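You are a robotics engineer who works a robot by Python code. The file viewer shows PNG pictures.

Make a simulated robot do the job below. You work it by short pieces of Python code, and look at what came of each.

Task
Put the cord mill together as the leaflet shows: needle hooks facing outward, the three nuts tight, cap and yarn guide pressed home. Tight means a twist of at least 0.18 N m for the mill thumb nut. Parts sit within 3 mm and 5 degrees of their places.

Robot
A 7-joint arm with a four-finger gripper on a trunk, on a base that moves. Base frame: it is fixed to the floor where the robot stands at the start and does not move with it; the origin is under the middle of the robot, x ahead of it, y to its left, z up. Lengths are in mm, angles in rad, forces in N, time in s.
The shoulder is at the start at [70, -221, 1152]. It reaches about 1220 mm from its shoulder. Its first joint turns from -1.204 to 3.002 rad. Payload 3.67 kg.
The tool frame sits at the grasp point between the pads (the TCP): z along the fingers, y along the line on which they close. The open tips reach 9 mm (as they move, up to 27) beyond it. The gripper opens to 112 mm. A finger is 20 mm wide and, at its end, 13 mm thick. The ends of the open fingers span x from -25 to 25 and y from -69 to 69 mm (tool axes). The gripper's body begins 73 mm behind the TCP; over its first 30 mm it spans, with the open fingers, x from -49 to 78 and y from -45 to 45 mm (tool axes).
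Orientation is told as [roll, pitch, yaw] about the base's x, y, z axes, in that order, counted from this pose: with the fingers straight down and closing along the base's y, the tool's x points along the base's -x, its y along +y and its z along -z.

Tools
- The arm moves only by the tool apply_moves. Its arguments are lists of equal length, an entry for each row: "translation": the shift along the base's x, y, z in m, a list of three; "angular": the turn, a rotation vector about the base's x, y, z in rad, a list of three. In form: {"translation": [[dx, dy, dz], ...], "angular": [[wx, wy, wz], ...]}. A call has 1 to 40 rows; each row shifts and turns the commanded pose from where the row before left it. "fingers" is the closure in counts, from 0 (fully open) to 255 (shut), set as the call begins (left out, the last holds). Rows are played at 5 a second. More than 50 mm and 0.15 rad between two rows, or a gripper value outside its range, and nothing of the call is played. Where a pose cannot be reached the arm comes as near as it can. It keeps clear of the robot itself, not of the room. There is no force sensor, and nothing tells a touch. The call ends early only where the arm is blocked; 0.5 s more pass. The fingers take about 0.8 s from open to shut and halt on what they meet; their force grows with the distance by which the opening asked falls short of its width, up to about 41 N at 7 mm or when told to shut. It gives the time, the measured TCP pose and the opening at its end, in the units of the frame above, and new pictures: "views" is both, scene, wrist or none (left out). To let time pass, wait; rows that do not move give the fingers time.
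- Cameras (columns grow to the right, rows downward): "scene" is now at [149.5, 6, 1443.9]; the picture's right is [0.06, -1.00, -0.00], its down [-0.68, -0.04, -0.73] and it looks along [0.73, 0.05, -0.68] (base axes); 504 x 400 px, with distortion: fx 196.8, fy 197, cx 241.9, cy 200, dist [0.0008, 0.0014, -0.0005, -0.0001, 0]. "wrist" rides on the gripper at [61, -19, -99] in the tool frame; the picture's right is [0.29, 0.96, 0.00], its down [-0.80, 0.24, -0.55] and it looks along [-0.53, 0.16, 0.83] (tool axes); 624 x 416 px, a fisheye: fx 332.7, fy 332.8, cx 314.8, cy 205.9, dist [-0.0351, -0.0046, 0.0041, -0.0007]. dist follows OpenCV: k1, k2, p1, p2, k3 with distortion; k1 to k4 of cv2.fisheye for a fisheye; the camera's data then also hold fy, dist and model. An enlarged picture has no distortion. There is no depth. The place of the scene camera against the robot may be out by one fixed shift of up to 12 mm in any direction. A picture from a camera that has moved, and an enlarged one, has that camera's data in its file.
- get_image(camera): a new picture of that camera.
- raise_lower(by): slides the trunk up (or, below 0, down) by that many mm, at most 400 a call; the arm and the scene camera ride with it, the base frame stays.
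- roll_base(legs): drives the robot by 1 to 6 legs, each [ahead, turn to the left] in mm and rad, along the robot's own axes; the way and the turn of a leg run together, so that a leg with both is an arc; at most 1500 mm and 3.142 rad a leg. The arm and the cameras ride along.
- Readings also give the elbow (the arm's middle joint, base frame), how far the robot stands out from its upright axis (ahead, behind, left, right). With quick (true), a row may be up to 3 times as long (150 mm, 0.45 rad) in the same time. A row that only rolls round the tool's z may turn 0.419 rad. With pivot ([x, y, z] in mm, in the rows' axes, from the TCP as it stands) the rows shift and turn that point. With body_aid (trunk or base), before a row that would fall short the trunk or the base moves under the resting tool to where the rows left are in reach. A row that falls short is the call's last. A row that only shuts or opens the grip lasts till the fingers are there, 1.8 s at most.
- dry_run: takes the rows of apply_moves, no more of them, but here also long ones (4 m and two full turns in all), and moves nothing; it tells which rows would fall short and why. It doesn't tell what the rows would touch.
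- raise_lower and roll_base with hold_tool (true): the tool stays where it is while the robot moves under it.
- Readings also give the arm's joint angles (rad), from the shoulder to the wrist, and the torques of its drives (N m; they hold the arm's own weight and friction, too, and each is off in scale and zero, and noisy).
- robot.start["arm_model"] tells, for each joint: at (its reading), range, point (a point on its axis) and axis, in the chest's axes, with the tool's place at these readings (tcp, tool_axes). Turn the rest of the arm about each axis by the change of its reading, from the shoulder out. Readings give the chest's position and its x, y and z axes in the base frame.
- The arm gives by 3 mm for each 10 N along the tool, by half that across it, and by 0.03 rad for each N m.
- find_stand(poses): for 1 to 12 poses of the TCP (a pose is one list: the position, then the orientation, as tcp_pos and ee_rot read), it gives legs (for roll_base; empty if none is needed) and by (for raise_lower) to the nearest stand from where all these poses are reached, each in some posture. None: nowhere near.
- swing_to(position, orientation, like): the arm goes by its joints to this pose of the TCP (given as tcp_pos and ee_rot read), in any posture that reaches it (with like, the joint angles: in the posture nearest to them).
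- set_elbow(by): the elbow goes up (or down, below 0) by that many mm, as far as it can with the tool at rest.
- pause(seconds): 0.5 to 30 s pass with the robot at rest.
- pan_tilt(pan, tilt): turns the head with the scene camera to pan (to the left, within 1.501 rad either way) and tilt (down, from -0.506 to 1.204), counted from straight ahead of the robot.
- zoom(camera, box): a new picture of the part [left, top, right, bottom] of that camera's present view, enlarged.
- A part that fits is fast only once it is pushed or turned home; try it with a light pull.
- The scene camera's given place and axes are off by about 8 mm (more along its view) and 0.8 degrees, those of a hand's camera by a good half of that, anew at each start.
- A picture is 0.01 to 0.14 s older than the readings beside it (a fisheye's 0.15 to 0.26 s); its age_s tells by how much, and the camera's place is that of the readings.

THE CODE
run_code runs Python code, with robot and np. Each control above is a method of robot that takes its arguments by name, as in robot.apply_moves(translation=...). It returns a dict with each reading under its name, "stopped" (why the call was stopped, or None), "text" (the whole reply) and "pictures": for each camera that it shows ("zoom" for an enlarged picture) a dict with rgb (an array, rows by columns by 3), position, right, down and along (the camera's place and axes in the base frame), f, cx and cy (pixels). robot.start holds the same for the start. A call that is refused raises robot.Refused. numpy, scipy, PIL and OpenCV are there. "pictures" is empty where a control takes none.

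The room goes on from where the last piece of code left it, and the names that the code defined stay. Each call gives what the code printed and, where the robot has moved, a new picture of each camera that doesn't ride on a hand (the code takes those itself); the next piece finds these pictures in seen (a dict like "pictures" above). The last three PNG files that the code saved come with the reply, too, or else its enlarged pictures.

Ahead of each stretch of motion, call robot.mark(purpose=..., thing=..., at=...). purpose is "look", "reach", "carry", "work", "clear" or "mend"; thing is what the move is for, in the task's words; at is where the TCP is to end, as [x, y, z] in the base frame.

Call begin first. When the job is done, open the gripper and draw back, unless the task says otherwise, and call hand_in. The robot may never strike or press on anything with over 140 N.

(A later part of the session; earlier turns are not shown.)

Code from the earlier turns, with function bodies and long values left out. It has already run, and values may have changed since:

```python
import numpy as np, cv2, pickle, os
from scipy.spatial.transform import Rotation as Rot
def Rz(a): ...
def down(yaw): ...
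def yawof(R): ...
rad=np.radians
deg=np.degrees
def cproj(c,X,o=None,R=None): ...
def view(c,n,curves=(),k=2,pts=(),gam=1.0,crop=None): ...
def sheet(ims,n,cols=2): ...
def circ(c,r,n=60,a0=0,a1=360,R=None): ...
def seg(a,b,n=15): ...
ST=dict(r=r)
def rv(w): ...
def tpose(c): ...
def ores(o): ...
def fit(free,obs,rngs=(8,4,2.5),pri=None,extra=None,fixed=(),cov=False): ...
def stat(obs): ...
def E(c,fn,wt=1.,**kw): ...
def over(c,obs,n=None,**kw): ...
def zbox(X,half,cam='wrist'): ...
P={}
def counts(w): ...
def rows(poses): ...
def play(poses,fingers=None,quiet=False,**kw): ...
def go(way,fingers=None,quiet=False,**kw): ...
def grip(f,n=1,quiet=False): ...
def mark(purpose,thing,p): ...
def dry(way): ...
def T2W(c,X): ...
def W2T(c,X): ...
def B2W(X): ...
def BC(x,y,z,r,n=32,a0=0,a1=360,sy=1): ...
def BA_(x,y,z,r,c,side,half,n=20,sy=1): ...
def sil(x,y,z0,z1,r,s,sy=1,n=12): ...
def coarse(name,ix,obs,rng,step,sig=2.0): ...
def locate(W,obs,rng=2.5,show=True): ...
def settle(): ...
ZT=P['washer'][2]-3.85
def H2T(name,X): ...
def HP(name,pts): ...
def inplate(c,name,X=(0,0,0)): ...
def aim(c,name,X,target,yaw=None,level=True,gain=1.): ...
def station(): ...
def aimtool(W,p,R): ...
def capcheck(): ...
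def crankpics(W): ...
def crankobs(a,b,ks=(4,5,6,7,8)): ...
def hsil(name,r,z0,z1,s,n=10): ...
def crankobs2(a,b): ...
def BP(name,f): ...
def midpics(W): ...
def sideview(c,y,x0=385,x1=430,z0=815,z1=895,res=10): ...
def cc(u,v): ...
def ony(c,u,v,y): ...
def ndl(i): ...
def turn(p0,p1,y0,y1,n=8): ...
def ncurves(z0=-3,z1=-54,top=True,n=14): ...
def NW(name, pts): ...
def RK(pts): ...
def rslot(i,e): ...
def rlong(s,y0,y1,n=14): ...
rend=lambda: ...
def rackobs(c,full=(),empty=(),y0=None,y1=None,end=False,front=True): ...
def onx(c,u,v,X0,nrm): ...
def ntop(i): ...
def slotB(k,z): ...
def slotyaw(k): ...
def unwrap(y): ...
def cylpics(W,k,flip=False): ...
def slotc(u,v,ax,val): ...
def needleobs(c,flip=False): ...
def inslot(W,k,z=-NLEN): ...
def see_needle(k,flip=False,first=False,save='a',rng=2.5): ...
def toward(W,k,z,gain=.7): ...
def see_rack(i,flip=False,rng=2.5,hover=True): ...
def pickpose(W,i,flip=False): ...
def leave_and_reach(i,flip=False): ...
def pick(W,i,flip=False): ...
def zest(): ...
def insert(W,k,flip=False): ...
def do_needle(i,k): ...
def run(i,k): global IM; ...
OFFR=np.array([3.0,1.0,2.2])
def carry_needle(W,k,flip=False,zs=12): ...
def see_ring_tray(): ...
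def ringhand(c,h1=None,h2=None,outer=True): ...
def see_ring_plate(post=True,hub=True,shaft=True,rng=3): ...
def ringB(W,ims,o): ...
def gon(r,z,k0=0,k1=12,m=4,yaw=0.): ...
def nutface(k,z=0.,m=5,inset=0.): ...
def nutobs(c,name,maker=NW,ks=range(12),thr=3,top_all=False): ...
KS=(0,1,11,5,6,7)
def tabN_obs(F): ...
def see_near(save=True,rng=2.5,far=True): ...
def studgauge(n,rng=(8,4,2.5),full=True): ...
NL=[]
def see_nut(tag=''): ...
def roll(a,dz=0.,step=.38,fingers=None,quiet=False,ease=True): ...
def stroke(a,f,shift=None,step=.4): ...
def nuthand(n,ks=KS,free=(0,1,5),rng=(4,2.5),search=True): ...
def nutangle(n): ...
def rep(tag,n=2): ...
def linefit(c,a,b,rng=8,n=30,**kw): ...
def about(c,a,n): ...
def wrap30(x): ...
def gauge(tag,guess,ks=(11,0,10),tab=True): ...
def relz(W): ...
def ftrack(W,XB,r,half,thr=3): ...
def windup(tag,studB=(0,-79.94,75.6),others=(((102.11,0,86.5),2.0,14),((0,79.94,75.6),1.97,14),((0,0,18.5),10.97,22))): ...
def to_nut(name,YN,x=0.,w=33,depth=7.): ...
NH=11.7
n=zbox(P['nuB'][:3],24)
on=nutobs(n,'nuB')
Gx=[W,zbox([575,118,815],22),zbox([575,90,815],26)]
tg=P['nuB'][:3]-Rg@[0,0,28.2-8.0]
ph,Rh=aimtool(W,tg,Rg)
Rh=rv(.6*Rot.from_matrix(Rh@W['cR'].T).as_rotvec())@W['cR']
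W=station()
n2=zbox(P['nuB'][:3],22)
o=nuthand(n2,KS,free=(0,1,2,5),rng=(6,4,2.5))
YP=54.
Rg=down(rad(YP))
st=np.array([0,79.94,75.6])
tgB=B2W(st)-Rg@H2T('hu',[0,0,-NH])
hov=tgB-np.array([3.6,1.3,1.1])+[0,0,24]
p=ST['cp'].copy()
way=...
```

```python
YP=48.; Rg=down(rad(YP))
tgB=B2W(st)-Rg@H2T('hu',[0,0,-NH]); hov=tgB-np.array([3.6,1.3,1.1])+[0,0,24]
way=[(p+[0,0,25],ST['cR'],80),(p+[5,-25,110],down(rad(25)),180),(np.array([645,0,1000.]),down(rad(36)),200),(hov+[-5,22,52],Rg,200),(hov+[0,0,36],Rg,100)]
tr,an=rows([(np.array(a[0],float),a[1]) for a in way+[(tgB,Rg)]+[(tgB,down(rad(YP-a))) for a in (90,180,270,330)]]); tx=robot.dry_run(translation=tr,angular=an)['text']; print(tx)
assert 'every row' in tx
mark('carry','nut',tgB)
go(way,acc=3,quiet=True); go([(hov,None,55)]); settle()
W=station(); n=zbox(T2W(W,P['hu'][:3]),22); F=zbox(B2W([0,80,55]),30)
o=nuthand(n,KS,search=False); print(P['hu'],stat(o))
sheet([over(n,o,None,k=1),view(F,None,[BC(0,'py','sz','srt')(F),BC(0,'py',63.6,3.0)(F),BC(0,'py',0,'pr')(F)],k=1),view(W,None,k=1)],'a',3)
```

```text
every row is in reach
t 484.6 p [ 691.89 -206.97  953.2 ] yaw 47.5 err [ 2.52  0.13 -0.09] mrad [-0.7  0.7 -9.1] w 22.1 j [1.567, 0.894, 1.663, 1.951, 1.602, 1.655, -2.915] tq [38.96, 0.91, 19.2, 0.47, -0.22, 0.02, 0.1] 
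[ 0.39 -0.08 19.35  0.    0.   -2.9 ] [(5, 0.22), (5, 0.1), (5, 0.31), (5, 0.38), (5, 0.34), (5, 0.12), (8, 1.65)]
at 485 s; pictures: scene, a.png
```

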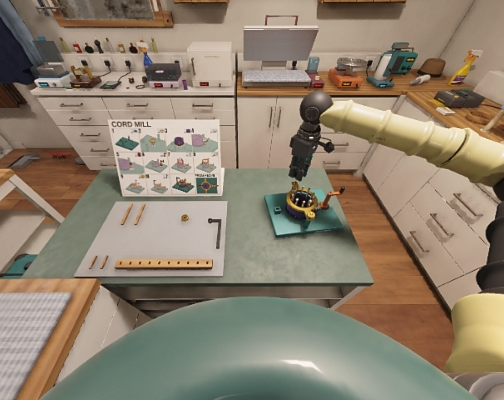

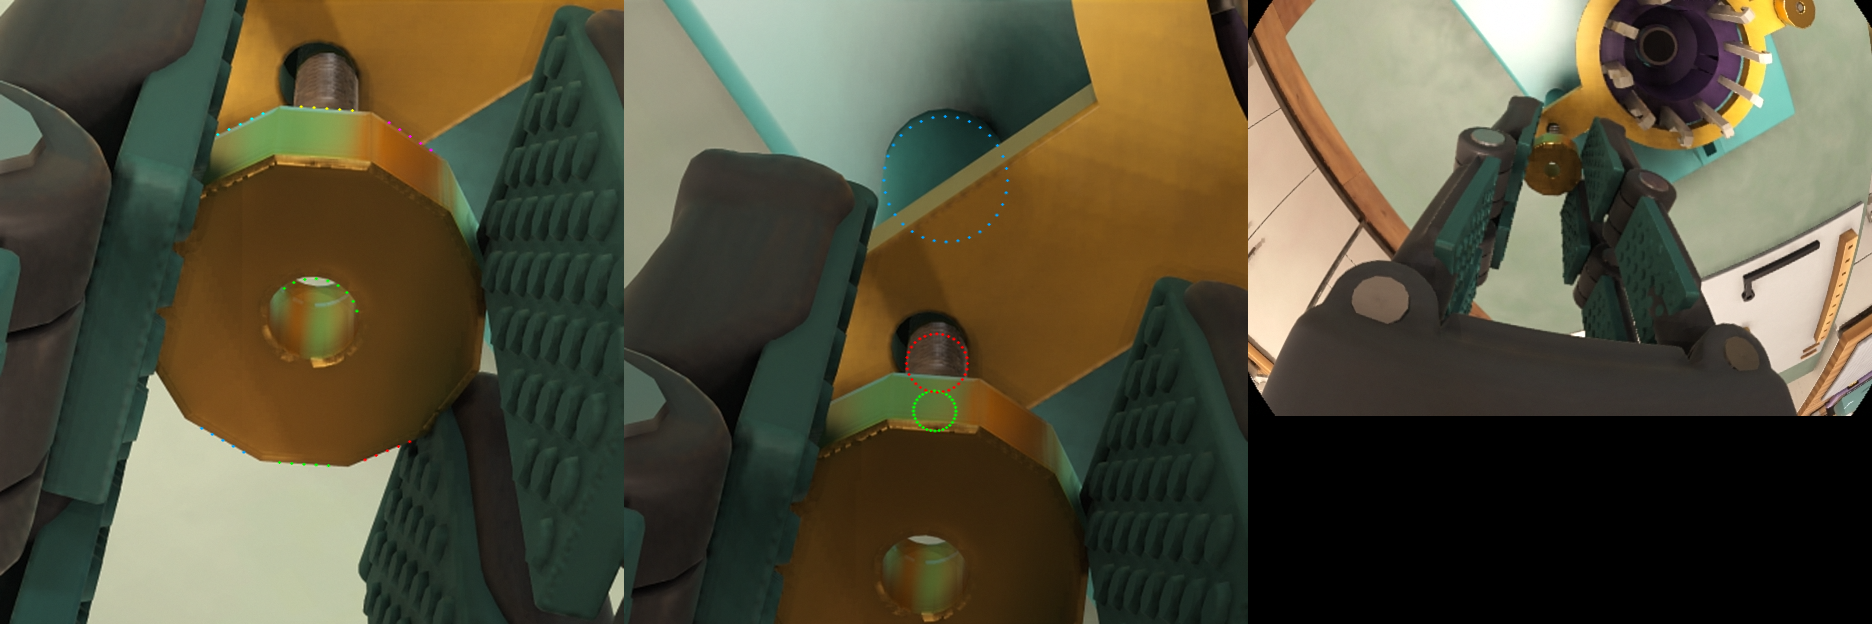

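```python
P['tabF']=np.array([11.2,-9.3])
def see_far(W=None,rng=2.5,stud=False,calib=False):
    W=W or station(); n=zbox(T2W(W,P['hu'][:3]),22); F=zbox(B2W([0,80,45]),30); H=zbox(B2W([0,0,18]),22); N=zbox(B2W([0,-80,75]),18)
    oh=nuthand(n,KS,search=False); s1=stat(oh)
    o=[E(F,BA_(0,'py',0,'pr',F,0,55,16),thr=3),E(F,sil(0,'py',2,12,'pr',1),thr=3,near=.3),E(H,BC(0,0,'hz','hri'))]
    if N['rgb'].shape[0]>100 and 8<cproj(W,B2W([0,-80,75]))[0,1]: o+=[E(N,BC(0,'py','sz','srt',20,sy=-1),thr=2,near=.3)]
    ot=[E(F,lambda c:B2W(seg([P['tabF'][0],58,55.9],[P['tabF'][0],78,55.9],12)),thr=3,near=.3)]
    if stud: o+=[E(F,sil(0,'py',63,67,2.95,s,n=6),thr=3,near=.3) for s in (1,-1)]
    locate(W,o+([] if calib else ot),rng)
    if calib: fit([('tabF',[0])],ot,(8,4,2.5)); print(P['tabF'])
    print(stat(o+ot),'hu',P['hu'],s1); print('nut foot',inplate(W,'hu',[0,0,-NH]))
    return W,[over(n,oh,None,k=.75),over(F,o+ot,None,k=.75),over(H,o,None,k=.75),over(N,o,None,k=.75)]
W,ims=see_far(W,stud=True,calib=True); sheet(ims,'a',4)
```

```text
loc n485.1 vis-cmd [3.64 1.09 0.61] [ 0.31  0.97 -8.4 ] pts 91 res 0.20 max 0.39
[11.71 -9.3 ]
[(15, 0.3), (12, 0.19), (32, 0.21), (20, 0.18), (6, 0.39), (6, 0.03), (12, 0.23)] hu [ 0.39 -0.08 19.35  0.    0.   -2.89] [(5, 0.23), (5, 0.13), (5, 0.31), (5, 0.49), (5, 0.34), (5, 0.1), (7, 1.59)]
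nut foot (array([ 0.22, 79.92, 99.11]), array([0.44, 0.92]), np.float64(127.08775068171663))
at 485 s; pictures: a.png
```

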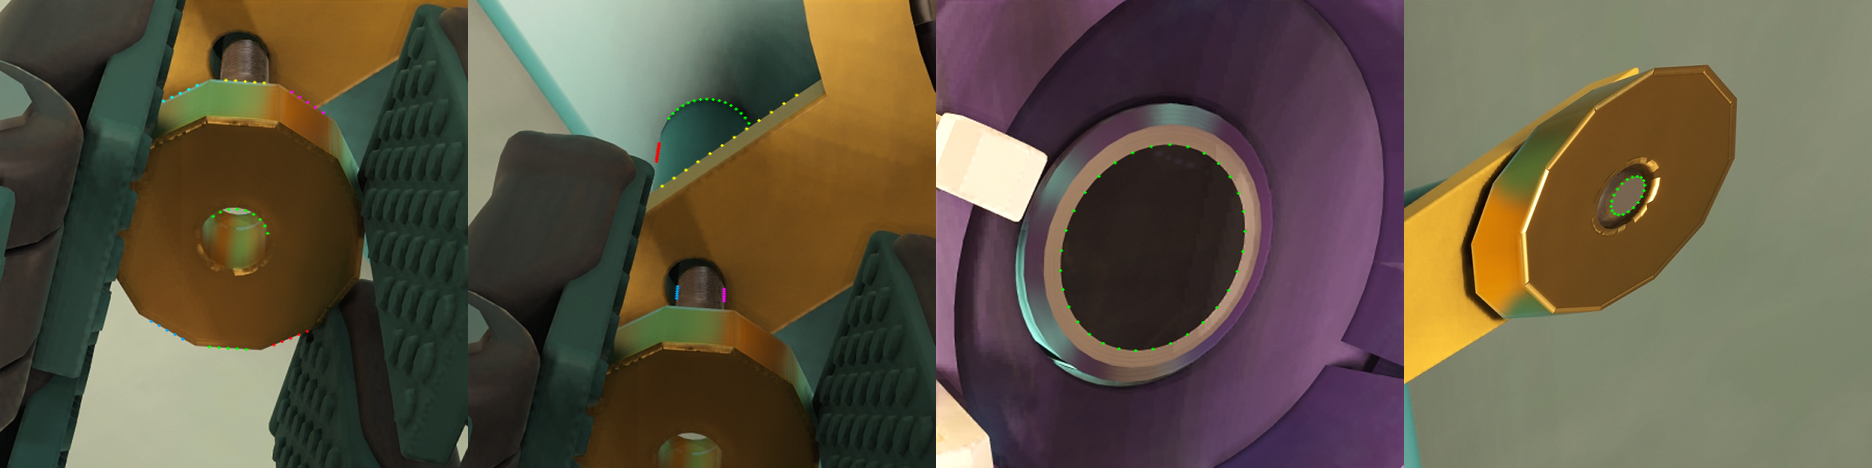

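```python
ph,Rh=aim(W,'hu',[0,0,-NH],[0,79.94,72.5]); Rh=ST['cR']
print(ph-ST['cp'])
go([(ph+[0,0,6],Rh,30),(ph,None,12)]);settle()
W,ims=see_far(rng=3.5); q=inplate(W,'hu',[0,0,-NH])[0]
if q[2]<73.8 and np.hypot(q[0],q[1]-79.94)<1.2:
    ph,_=aim(W,'hu',[0,0,-NH],[0,79.94,65.0]); ph[:2]=ST['cp'][:2]+.5*(ph-ST['cp'])[:2]
    go([(ph,None,14)],acc=1);settle(); W,i=see_far(rng=4); ims+=i
    W,i=see_nut('start2'); ims[-1]=cv2.resize(i,(468,468))
sheet(ims,'a',4)
```

```text
[ -0.04   0.23 -26.61]
t 487.2 p [ 690.99 -207.97  927.6 ] yaw 47.5 err [ 1.67 -1.1   0.92] mrad [-0.7  0.7 -9.1] w 22.1 j [1.543, 0.895, 1.637, 1.953, 1.573, 1.62, -2.916] tq [39.21, 1.06, 19.68, 2.14, -0.42, -0.01, -0.03] 
loc n487.7 vis-cmd [3.9  0.86 0.14] [ 0.22  1.26 -9.  ] pts 90 res 0.19 max 0.31
[(15, 0.27), (11, 0.05), (32, 0.19), (20, 0.05), (12, 0.31)] hu [ 0.4  -0.07 19.35  0.    0.   -2.77] [(5, 0.25), (5, 0.11), (5, 0.23), (5, 0.31), (5, 0.3), (5, 0.05), (8, 1.42)]
nut foot (array([ 0.26, 80.11, 72.02]), array([0.39, 1.22]), np.float64(127.1731029935764))
t 488.7 p [ 691.37 -208.49  922.1 ] yaw 47.5 err [ 2.17 -1.73  2.44] mrad [-0.7  0.7 -9.1] w 22.1 j [1.539, 0.895, 1.632, 1.955, 1.566, 1.613, -2.915] tq [37.58, 2.79, 18.87, -0.55, -0.34, 0.12, -0.12] 
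loc n489.2 vis-cmd [3.79 1.01 1.95] [-0.61  0.27 -8.97] pts 89 res 0.24 max 0.62
[(15, 0.28), (11, 0.62), (32, 0.1), (19, 0.15), (12, 0.24)] hu [ 0.48 -0.09 19.35  0.    0.   -2.48] [(5, 0.31), (5, 0.25), (5, 0.21), (5, 0.31), (5, 0.26), (5, 0.17), (9, 1.78)]
nut foot (array([ 0.05, 79.9 , 66.82]), array([-0.57,  0.35]), np.float64(127.4590411614443))
start2 hu [ 0.48 -0.09 19.35  0.    0.   -2.47] res 0.25 stud depth -2.84 [(20, 0.26)] z 922.1 cmd 919.7 yawerr -9.1 tq7 -0.14 j7 -2.915
at 489 s; pictures: scene, a.png
```

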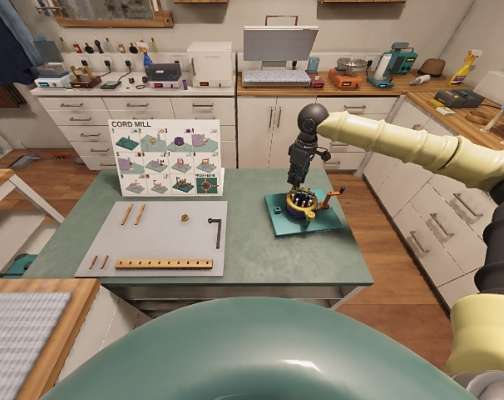

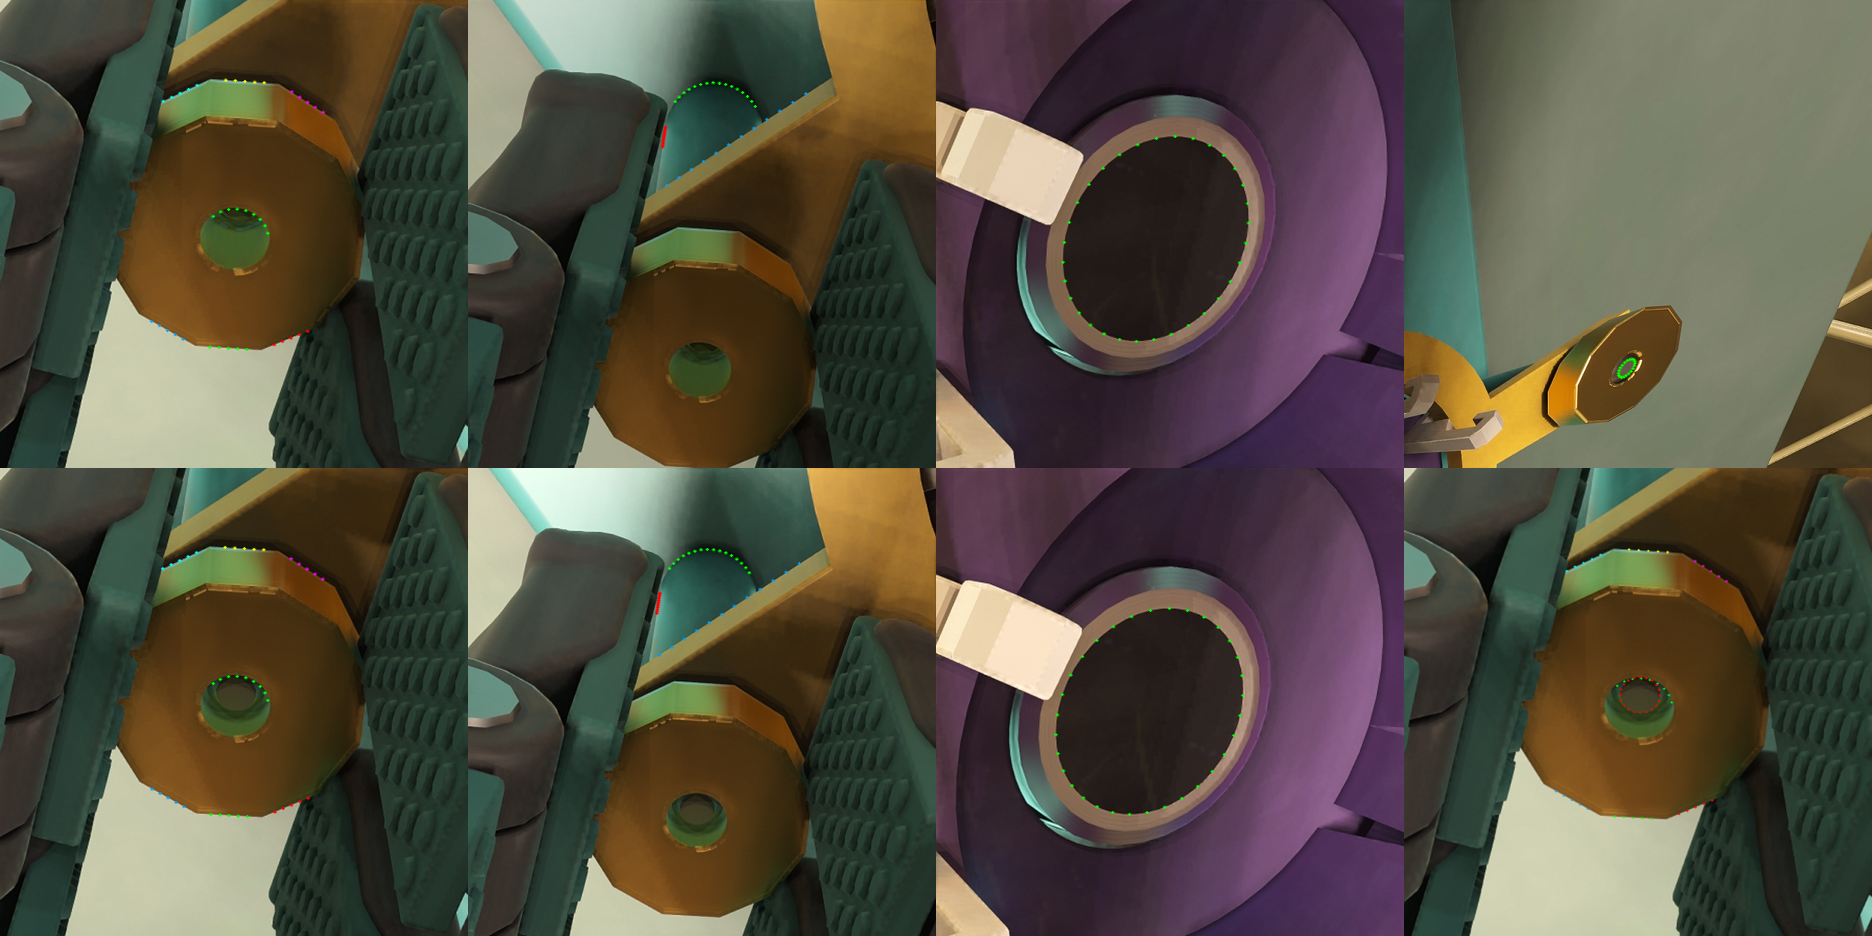

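```python
mark('work','nut',tpose(W)[0])
roll(330,step=.4); W0_=ST['r']
roll(-330,step=.4,fingers=193,quiet=True)
stroke(330,255); settle()
P['hu']=np.array([.4,0,18.9,0,0,-2.])
W,i1=see_nut('2:660')
sheet([i1,view(zbox(B2W([0,0,50]),150,'scene'),None,k=1.5)],'a',2)
```

```text
t 492.8 p [ 691.95 -207.51  922.3 ] yaw 77.7 err [ 2.75 -0.75  2.64] mrad [ 6.4 -3.4 -5.7] w 21.6 j [1.696, 0.895, 1.44, 1.957, 1.63, 1.504, 2.836] tq [37.49, -1.08, 18.48, 1.04, 0.21, 0.46, -0.09] 
t 501.2 p [ 691.14 -207.8   920.3 ] yaw 77.6 err [ 1.94 -1.05  0.64] mrad [ 2.7 -1.6 -6.7] w 22.1 j [1.684, 0.894, 1.445, 1.957, 1.62, 1.504, 2.841] tq [40.16, -0.48, 19.68, 1.3, 0.35, 0.49, 0.2] 
2:660 hu [  1.05  -0.52  18.9    0.     0.   -22.21] res 0.48 stud depth -0.34 [(8, 1.13)] z 920.3 cmd 919.7 yawerr -8.7 tq7 -0.04 j7 2.841
at 502 s; pictures: scene, a.png
```

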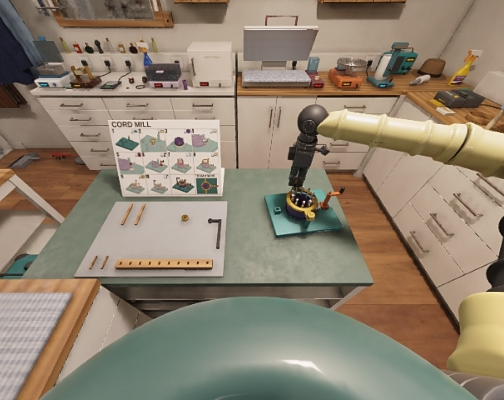

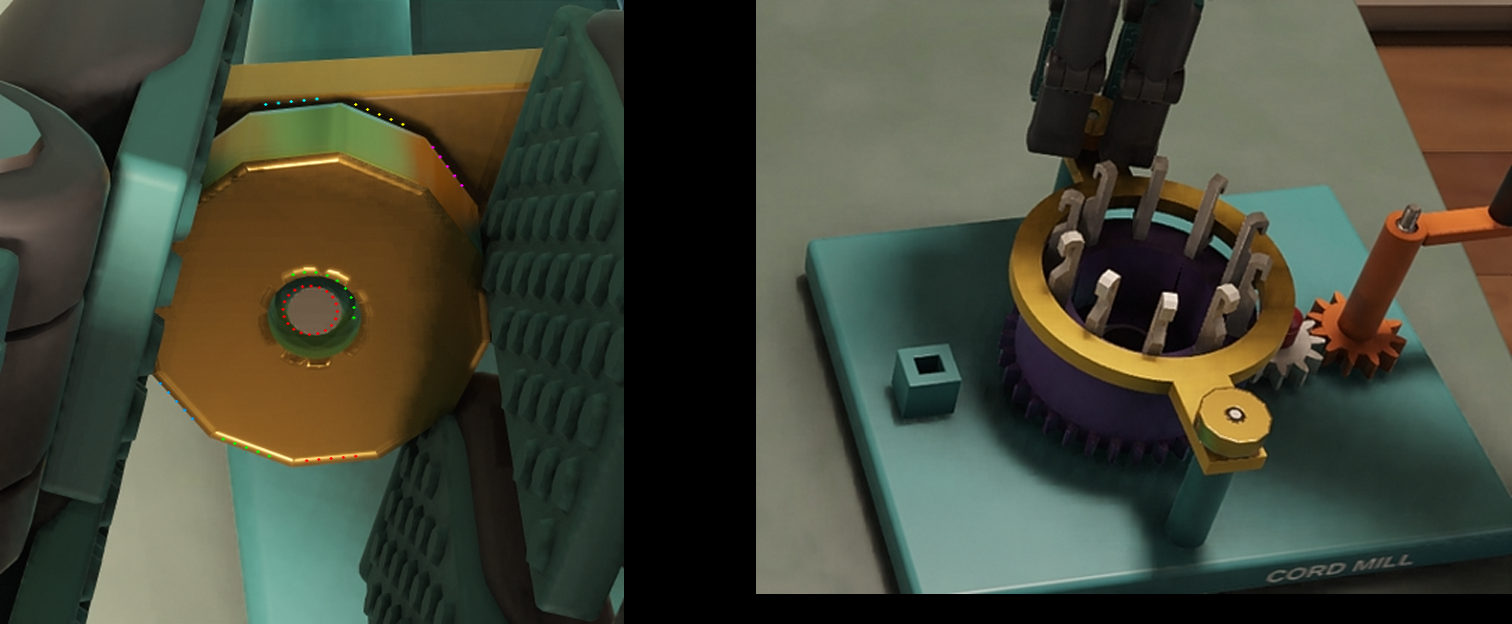

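```python
def nuthand(n,ks=KS,free=(0,1,5),rng=(4,2.5),search=True):
    h0=P['hu'].copy(); best=None
    for y in ((-12,-6,0,6,12) if search else (None,)):
        P['hu']=h0.copy()
        if y is not None: P['hu'][5]=y
        o=[E(n,HP('hu',nutface(k,0,inset=.12)),thr=2,near=.3,w=(.7,.1,-.7)) for k in (0,1,11,10)]+nutobs(n,'hu',HP,(5,6,7))
        if search: coarse('hu',[0,1],o[:4],[1.2,.6],[.1,.1],1.6)
        fit([('hu',list(free))],o,rng,pri={'hu':(np.r_[P['hu'][0],0,P['hu'][2:]],np.array([2,.25,1,1,1,5]))}); sc=sum(np.exp(-ores(x)**2/1.0).sum() for x in o)
        if best is None or sc>best[0]: best=(sc,P['hu'].copy(),o)
    P['hu']=best[1]; return best[2]
P['hu']=np.array([.4,0,18.9,0,0,0.])
W,i1=see_nut('2:660'); sheet([i1],'a',1)
```

```text
2:660 hu [ 0.75 -0.06 18.9   0.    0.    8.15] res 0.37 stud depth -0.99 [(20, 0.3)] z 920.3 cmd 919.7 yawerr -8.7 tq7 -0.04 j7 2.841
at 502 s; pictures: a.png
```

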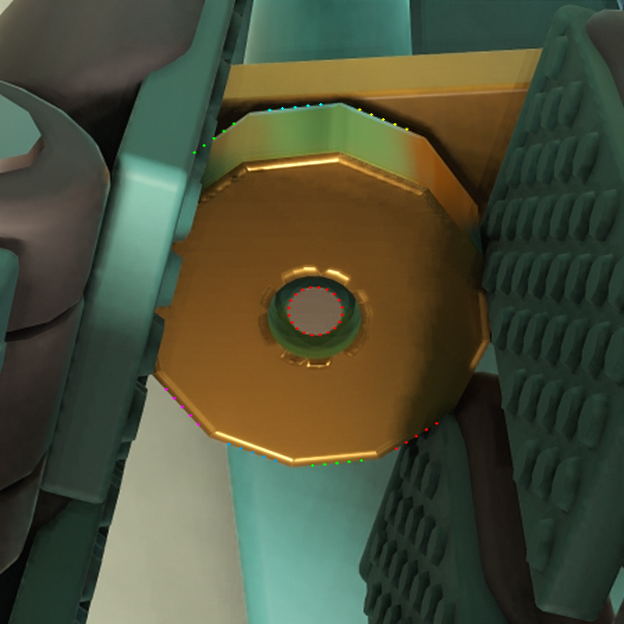

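```python
roll(-330,step=.4,fingers=193,quiet=True)
stroke(330,255)
roll(-240,step=.4,fingers=193,quiet=True)
def seq(angles,f=None):
    p,R=ST['cp'].copy(),ST['cR'].copy(); return play(([(p,R)] if f is not None else [])+[(p,R@Rz(rad(a))) for a in np.cumsum(angles)],f)
seq([11,22,22,22,22,20,17,14,11,8],255); settle()
P['hu']=np.array([.6,0,19.7,0,0,0.]); W,i1=see_nut('2:1159'); a1=P['hu'][5]
seq([5,5,4,3,1.5,.8,.7]); T=[ST['r']['joint torques'][6]]; settle(); T.append(ST['r']['joint torques'][6]); print(T)
W,i2=see_nut('2:1179'); print('slid',(P['hu'][5]-a1)%30)
OTH=(((102.11,0,86.5),2.0,14),((0,-79.94,75.6),1.97,14),((0,0,18.5),10.97,22))
W,ims=windup('held',(0,79.94,75.6),OTH)
sheet([i1,i2,view(W,None,k=1)],'a',3); sheet(ims,'b',4)
```

```text
t 510.0 p [ 692.53 -207.67  919.  ] yaw 77.6 err [ 3.33 -0.91 -0.66] mrad [ 1.1 -4.3 -7.7] w 23.1 j [1.639, 0.897, 1.482, 1.958, 1.593, 1.52, 2.845] tq [39.8, 1.66, 19.41, 2.38, -0.06, 0.82, -0.3] 
t 516.3 p [ 692.1  -207.34  921.4 ] yaw 149.1 err [ 2.9  -0.59  1.74] mrad [-1.9 -1.2  1.2] w 22.1 j [1.674, 0.892, 1.442, 1.957, 1.609, 1.501, 1.593] tq [39.03, 0.52, 18.67, 1.62, 0.22, 0.63, 0.32] 
2:1159 hu [ 1.16 -0.14 19.7   0.    0.    9.31] res 0.70 stud depth 0.17 [(18, 0.81)] z 921.4 cmd 919.7 yawerr -0.8 tq7 0.13 j7 1.597
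t 518.5 p [ 692.1  -207.34  921.3 ] yaw 129.2 err [ 2.9  -0.59  1.64] mrad [-4.2  0.4  3.2] w 22.1 j [1.688, 0.89, 1.424, 1.957, 1.614, 1.494, 1.943] tq [37.4, -2.34, 18.13, 2.51, 0.6, 0.66, 0.11] 
[0.11, 0.27]
2:1179 hu [ 1.24 -0.2  19.7   0.    0.    8.33] res 0.49 stud depth 0.41 [(20, 0.36)] z 921.3 cmd 919.7 yawerr -2.8 tq7 0.27 j7 1.948
slid 29.01927340076449
held stud [ 0.13  0.01 21.57] hand yaw - cmd [  2.3 -12.7 -12.6] tq 0.27 j7 1.948 w 22.1
at 519 s; pictures: scene, a.png, b.png
```

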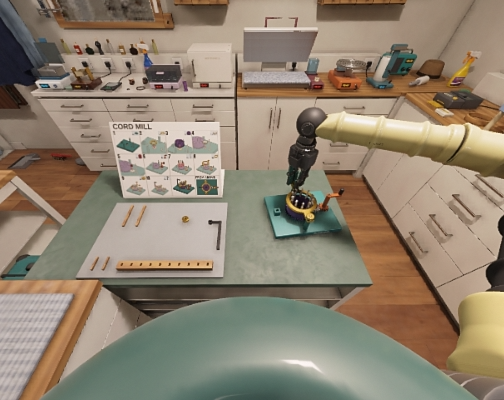

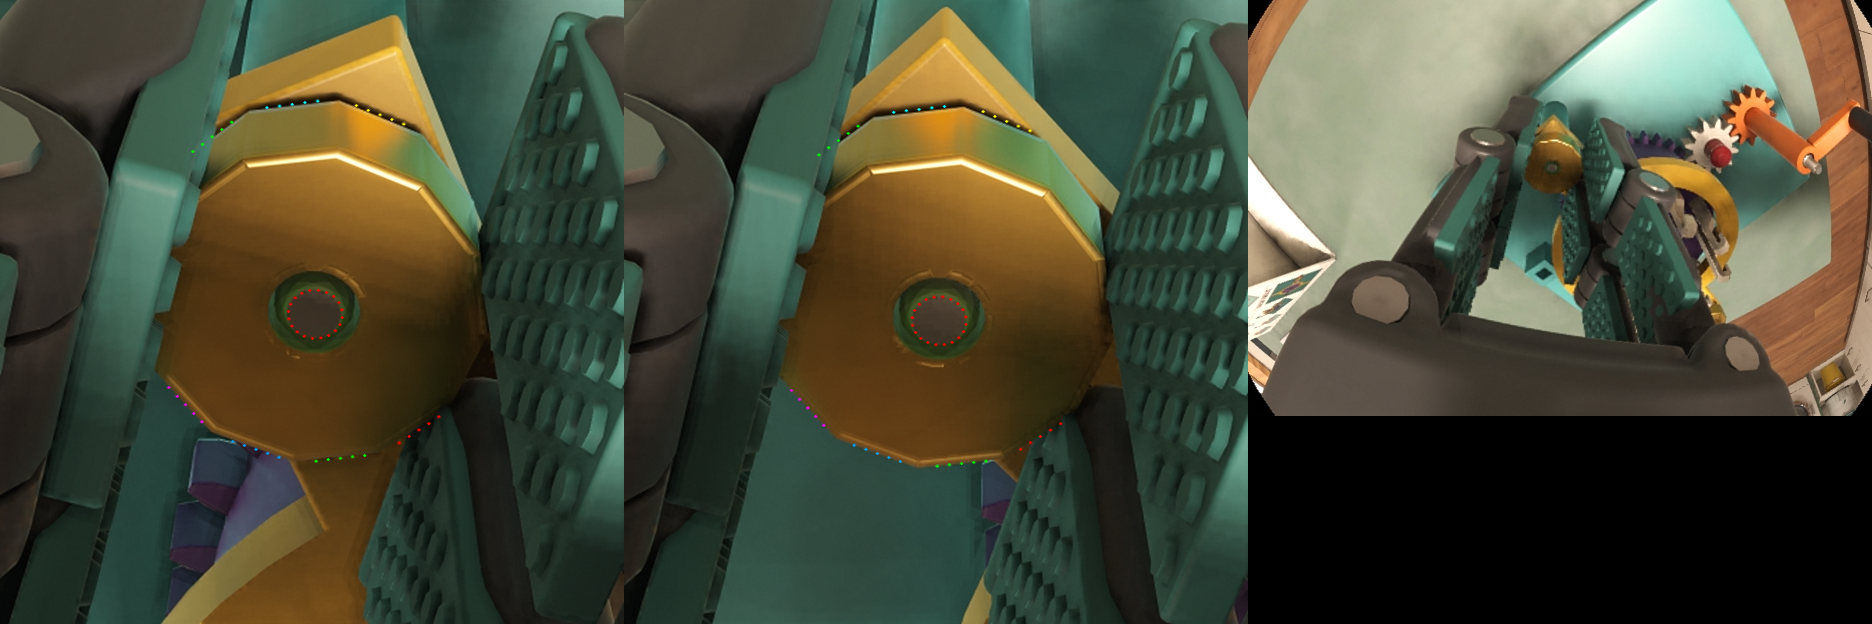

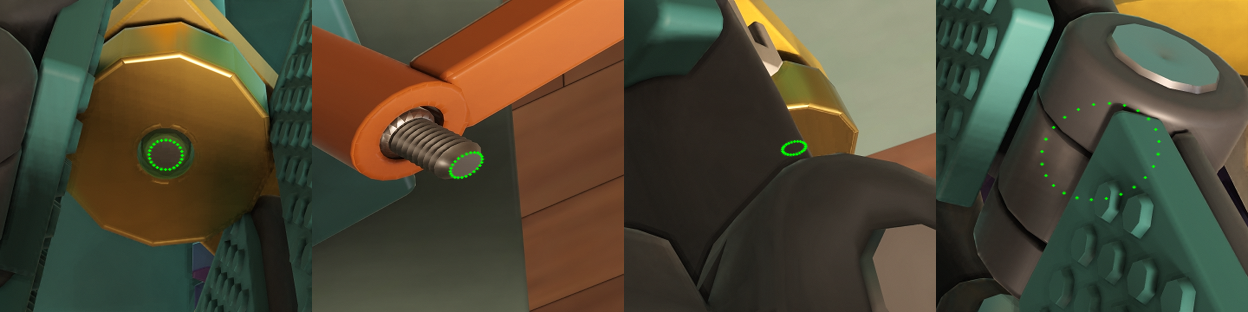

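```python
ims=[]; tot=1179
for k in range(3):
    a1=P['hu'][5]; seq([4,5,3]); T=[ST['r']['joint torques'][6]]; settle(); T.append(ST['r']['joint torques'][6]); tot+=12
    W,i=see_nut('2:%d'%tot); sl=(P['hu'][5]-a1+8)%30-8; print('  tq',T,'slid %.1f'%sl); ims.append(i); W,_=windup('held',(0,79.94,75.6),OTH[:1])
    if sl>9: break
sheet(ims,'a',3)
```

```text
t 519.9 p [ 692.07 -207.44  921.3 ] yaw 117.2 err [ 2.87 -0.68  1.64] mrad [ 3.1 -1.8  2.7] w 22.1 j [1.693, 0.892, 1.424, 1.957, 1.621, 1.492, 2.15] tq [39.65, -1.55, 19.88, 2.47, 0.21, 0.35, 0.15] 
2:1191 hu [ 1.28 -0.21 19.7   0.    0.    8.04] res 0.36 stud depth 0.47 [(19, 0.38)] z 921.3 cmd 919.7 yawerr -2.3 tq7 0.16 j7 2.157
  tq [0.15, 0.16] slid -0.3
held stud [ 0.17 -0.01 21.47] hand yaw - cmd [0.9] tq 0.16 j7 2.157 w 22.1
t 521.2 p [ 692.07 -207.44  921.3 ] yaw 105.3 err [ 2.87 -0.68  1.64] mrad [ 2.7 -2.4  5.1] w 22.2 j [1.702, 0.892, 1.414, 1.957, 1.625, 1.485, 2.356] tq [37.77, -0.61, 19.03, -0.06, 0.08, 0.61, 0.32] 
2:1203 hu [ 1.28 -0.21 19.7   0.    0.    8.17] res 0.38 stud depth 0.49 [(20, 0.52)] z 921.3 cmd 919.7 yawerr -0.9 tq7 0.18 j7 2.363
  tq [0.32, 0.18] slid 0.1
held stud [ 0.17 -0.01 21.45] hand yaw - cmd [2.8] tq 0.18 j7 2.363 w 22.2
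t 522.8 p [ 692.07 -207.44  921.3 ] yaw 93.1 err [ 2.87 -0.68  1.64] mrad [5.9 1.3 2.5] w 22.2 j [1.7, 0.894, 1.417, 1.957, 1.628, 1.487, 2.567] tq [38.67, 1.11, 19.18, 1.78, 0.1, 0.73, 0.2] 
2:1215 hu [ 1.33 -0.19 19.7   0.    0.    8.06] res 0.48 stud depth 0.54 [(20, 0.43)] z 921.3 cmd 919.7 yawerr -2.5 tq7 0.19 j7 2.573
  tq [0.2, 0.19] slid -0.1
held stud [-0.03  0.06 21.82] hand yaw - cmd [] tq 0.19 j7 2.573 w 22.2
at 523 s; pictures: scene, a.png
```

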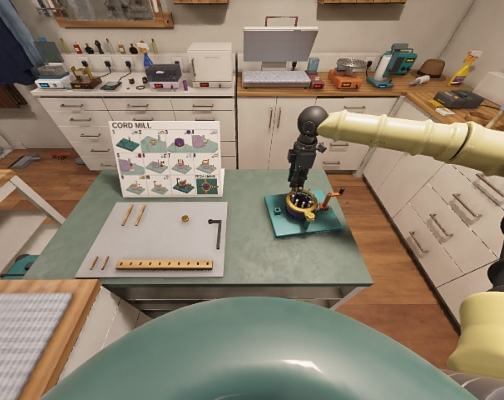

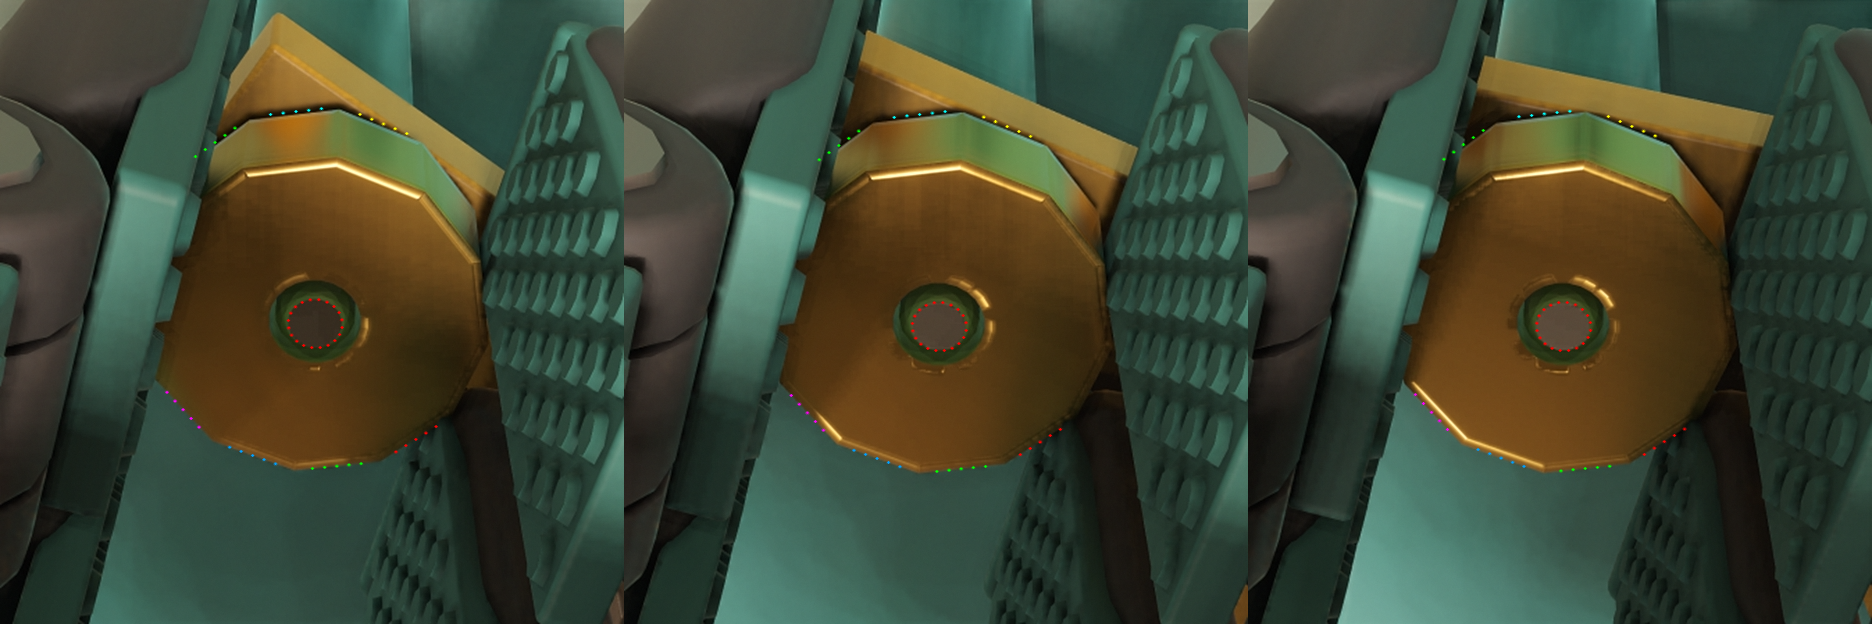

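```python
hs=P['hu'].copy(); ims=[]
def depth2(n):
    """stud tip against the nut's bore rim, both fitted in the tool frame"""
    P['rim']=np.r_[P['hu'][:2],P['hu'][2]+.3,3.25]; P['ft']=np.r_[P['hu'][:2],P['hu'][2]]
    o1=[E(n,lambda c:T2W(c,circ(P['rim'][:3],P['rim'][3],30,-80,80)),thr=2,near=.5)]; fit([('rim',[0,1])],o1,(4,2.5,2))
    o2=[E(n,lambda c:T2W(c,circ(P['ft'],1.97,24)),thr=1.5)]; coarse('ft',[0],o2,2,.05,1.0); fit([('ft',[0,1])],o2,(3,2))
    return (P['rim'][0]-P['ft'][0])/.51,o1+o2
for e in NL:
    tag,Wk,n=e[:3]
    if tag in('start','320','980','1080','+45','+90','+140','+190','firm10','start2','2:660','2:1159','2:1179','2:1191','2:1203','2:1215'):
        P['hu']=np.array([.6,0,19.6,0,0,0.]); oh=nuthand(n); og=studgauge(n); d,o=depth2(n)
        print(tag,'hu',P['hu'][[0,1,5]],'gauge %.2f'%P['stp'][2],'rim gauge %.2f'%d,stat(o))
        s=cproj(n,T2W(n,P['ft']))[0].astype(int); ims.append(view(n,None,[x['fn'](n) for x in o],k=2,gam=.7,crop=(s[0]-75,s[1]-75,s[0]+75,s[1]+75)))
P['hu']=hs; sheet(ims,'a',6)
```

```text
start hu [ 0.38 -0.02 -8.43] gauge -2.74 rim gauge -2.83 [(30, 0.31), (16, 0.51)]
320 hu [ 0.35 -0.06 -7.1 ] gauge -1.84 rim gauge -1.84 [(30, 0.35), (23, 0.2)]
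980 hu [ 0.45 -0.06 -0.82] gauge -0.19 rim gauge -0.15 [(30, 0.23), (24, 0.27)]
1080 hu [ 0.6  -0.06 -3.15] gauge 0.07 rim gauge 0.06 [(29, 0.23), (24, 0.19)]
+45 hu [ 0.64 -0.05 -1.94] gauge 0.26 rim gauge 0.12 [(30, 0.37), (22, 0.23)]
+90 hu [ 0.74 -0.16 -0.96] gauge 0.30 rim gauge 0.22 [(30, 0.4), (24, 0.3)]
+140 hu [ 0.74 -0.14  1.89] gauge 0.33 rim gauge 0.31 [(30, 0.45), (24, 0.12)]
+190 hu [ 0.79 -0.1  -7.55] gauge 0.31 rim gauge 0.31 [(30, 0.27), (24, 0.15)]
firm10 hu [ 0.71 -0.13  1.61] gauge 0.34 rim gauge 0.32 [(30, 0.25), (24, 0.16)]
start2 hu [ 0.38 -0.03 -2.35] gauge -2.77 rim gauge -2.84 [(30, 0.38), (20, 0.42)]
2:660 hu [0.41 0.01 6.92] gauge -0.95 rim gauge -0.99 [(30, 0.33), (24, 0.25)]
2:660 hu [0.41 0.01 6.91] gauge -0.95 rim gauge -0.99 [(30, 0.33), (24, 0.25)]
2:1159 hu [ 1.41 -0.29  8.14] gauge 0.63 rim gauge 0.22 [(30, 0.33), (23, 0.33)]
2:1179 hu [  1.21  -0.23 -20.6 ] gauge 0.25 rim gauge 0.26 [(30, 0.34), (21, 0.19)]
2:1191 hu [  1.23  -0.2  -20.51] gauge 0.27 rim gauge 0.24 [(30, 0.29), (23, 0.2)]
2:1203 hu [ 1.39 -0.24  8.25] gauge 0.61 rim gauge 0.25 [(30, 0.34), (23, 0.33)]
2:1215 hu [ 1.43 -0.22  8.95] gauge 0.64 rim gauge 0.25 [(30, 0.2), (24, 0.21)]
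at 523 s; pictures: a.png
```

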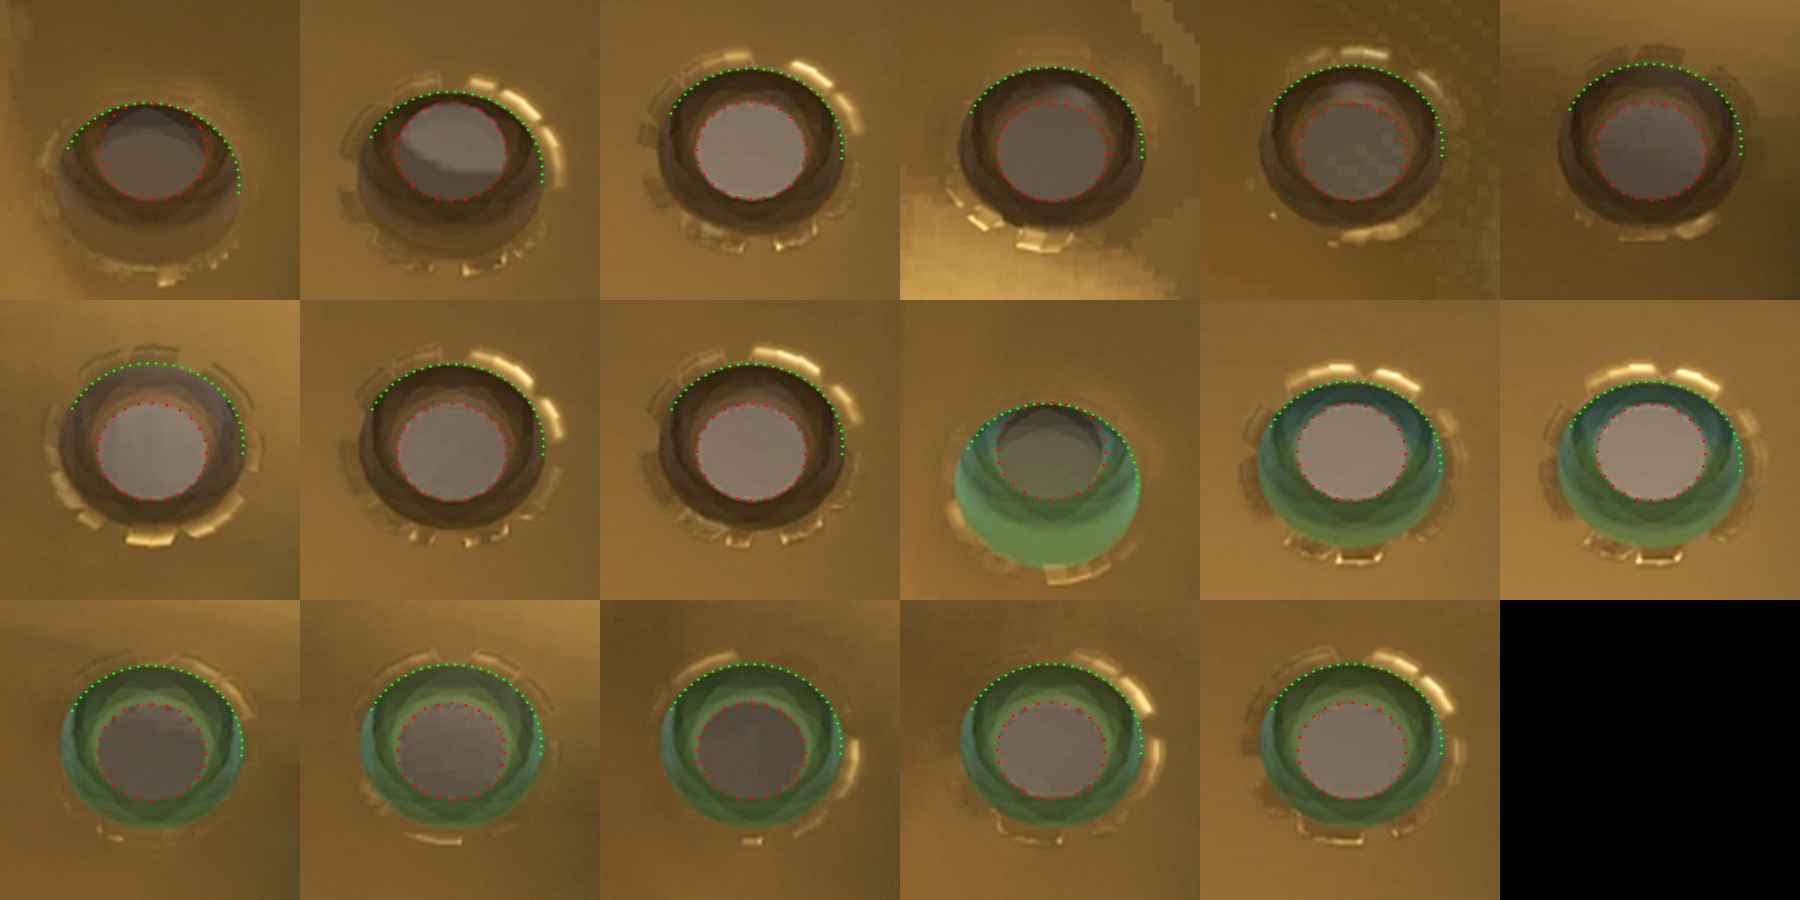

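```python
def nut_tab(tag,A_,B_,guess=None):
    W=station(); n=zbox(T2W(W,P['hu'][:3]),22); oh=nuthand(n); out=[];cv=[]
    for k in (0,11,5,6):
        s=H2T('hu',nutface(k,0 if k in(0,11) else -1,inset=.12)())
        try: t_,a,b,m=linefit(n,s[0],s[-1],5,20,thr=2,w=(.5,0,-.5) if k in(0,11) else None); out.append(deg(wrap30(t_-261.8+rad(P['hu'][5])*1e3)/1e3)); cv.append(T2W(n,seg(a,b,6)))
        except Exception as e: pass
    ang=P['hu'][5]-np.median(out)
    tb=W2T(n,B2W([A_,B_])); t2,a,b,m=linefit(n,tb[0],tb[1],20,40,thr=4,w=(1,0,-1)); cv.append(T2W(n,seg(a,b,10)))
    e=(B2W(B_)-B2W(A_))[:2]; hy=((t2/1e3+np.arctan2(e[1],e[0])-np.pi-yawof(W['cR'])+np.pi)%(2*np.pi)-np.pi)*1e3
    d,o=depth2(n); ab=(ang+deg(yawof(W['cR'])+hy/1e3)-P['B'][3])%30
    print(tag,'in hand %.1f'%ang,'on plate %.1f'%ab,'hand-cmd %.1f'%hy,'depth %.2f'%d,'tq',ST['r']['joint torques'][6],'j7',ST['r']['joint angles'][6],'w',ST['r']['grip_width'],'hu',P['hu'][:2])
    NL.append((tag,W,n)); return W,view(n,None,cv,k=1)
TA,TB=[11.71,72,55.9],[11.71,89,55.9]
P['hu']=np.array([.6,0,21.,0,0,8.])
W,i0=nut_tab('held',TA,TB)
grip(193,quiet=True); settle()
W,i1=nut_tab('open',TA,TB)
sheet([i0,i1],'a',2)
```

```text
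held in hand 8.9 on plate 4.5 hand-cmd 3.3 depth 0.34 tq 0.19 j7 2.573 w 22.2 hu [ 0.59 -0.08]
open in hand 8.9 on plate 4.5 hand-cmd 3.1 depth 0.32 tq -0.09 j7 2.573 w 26.9 hu [ 0.59 -0.76]
at 524 s; pictures: scene, a.png
```

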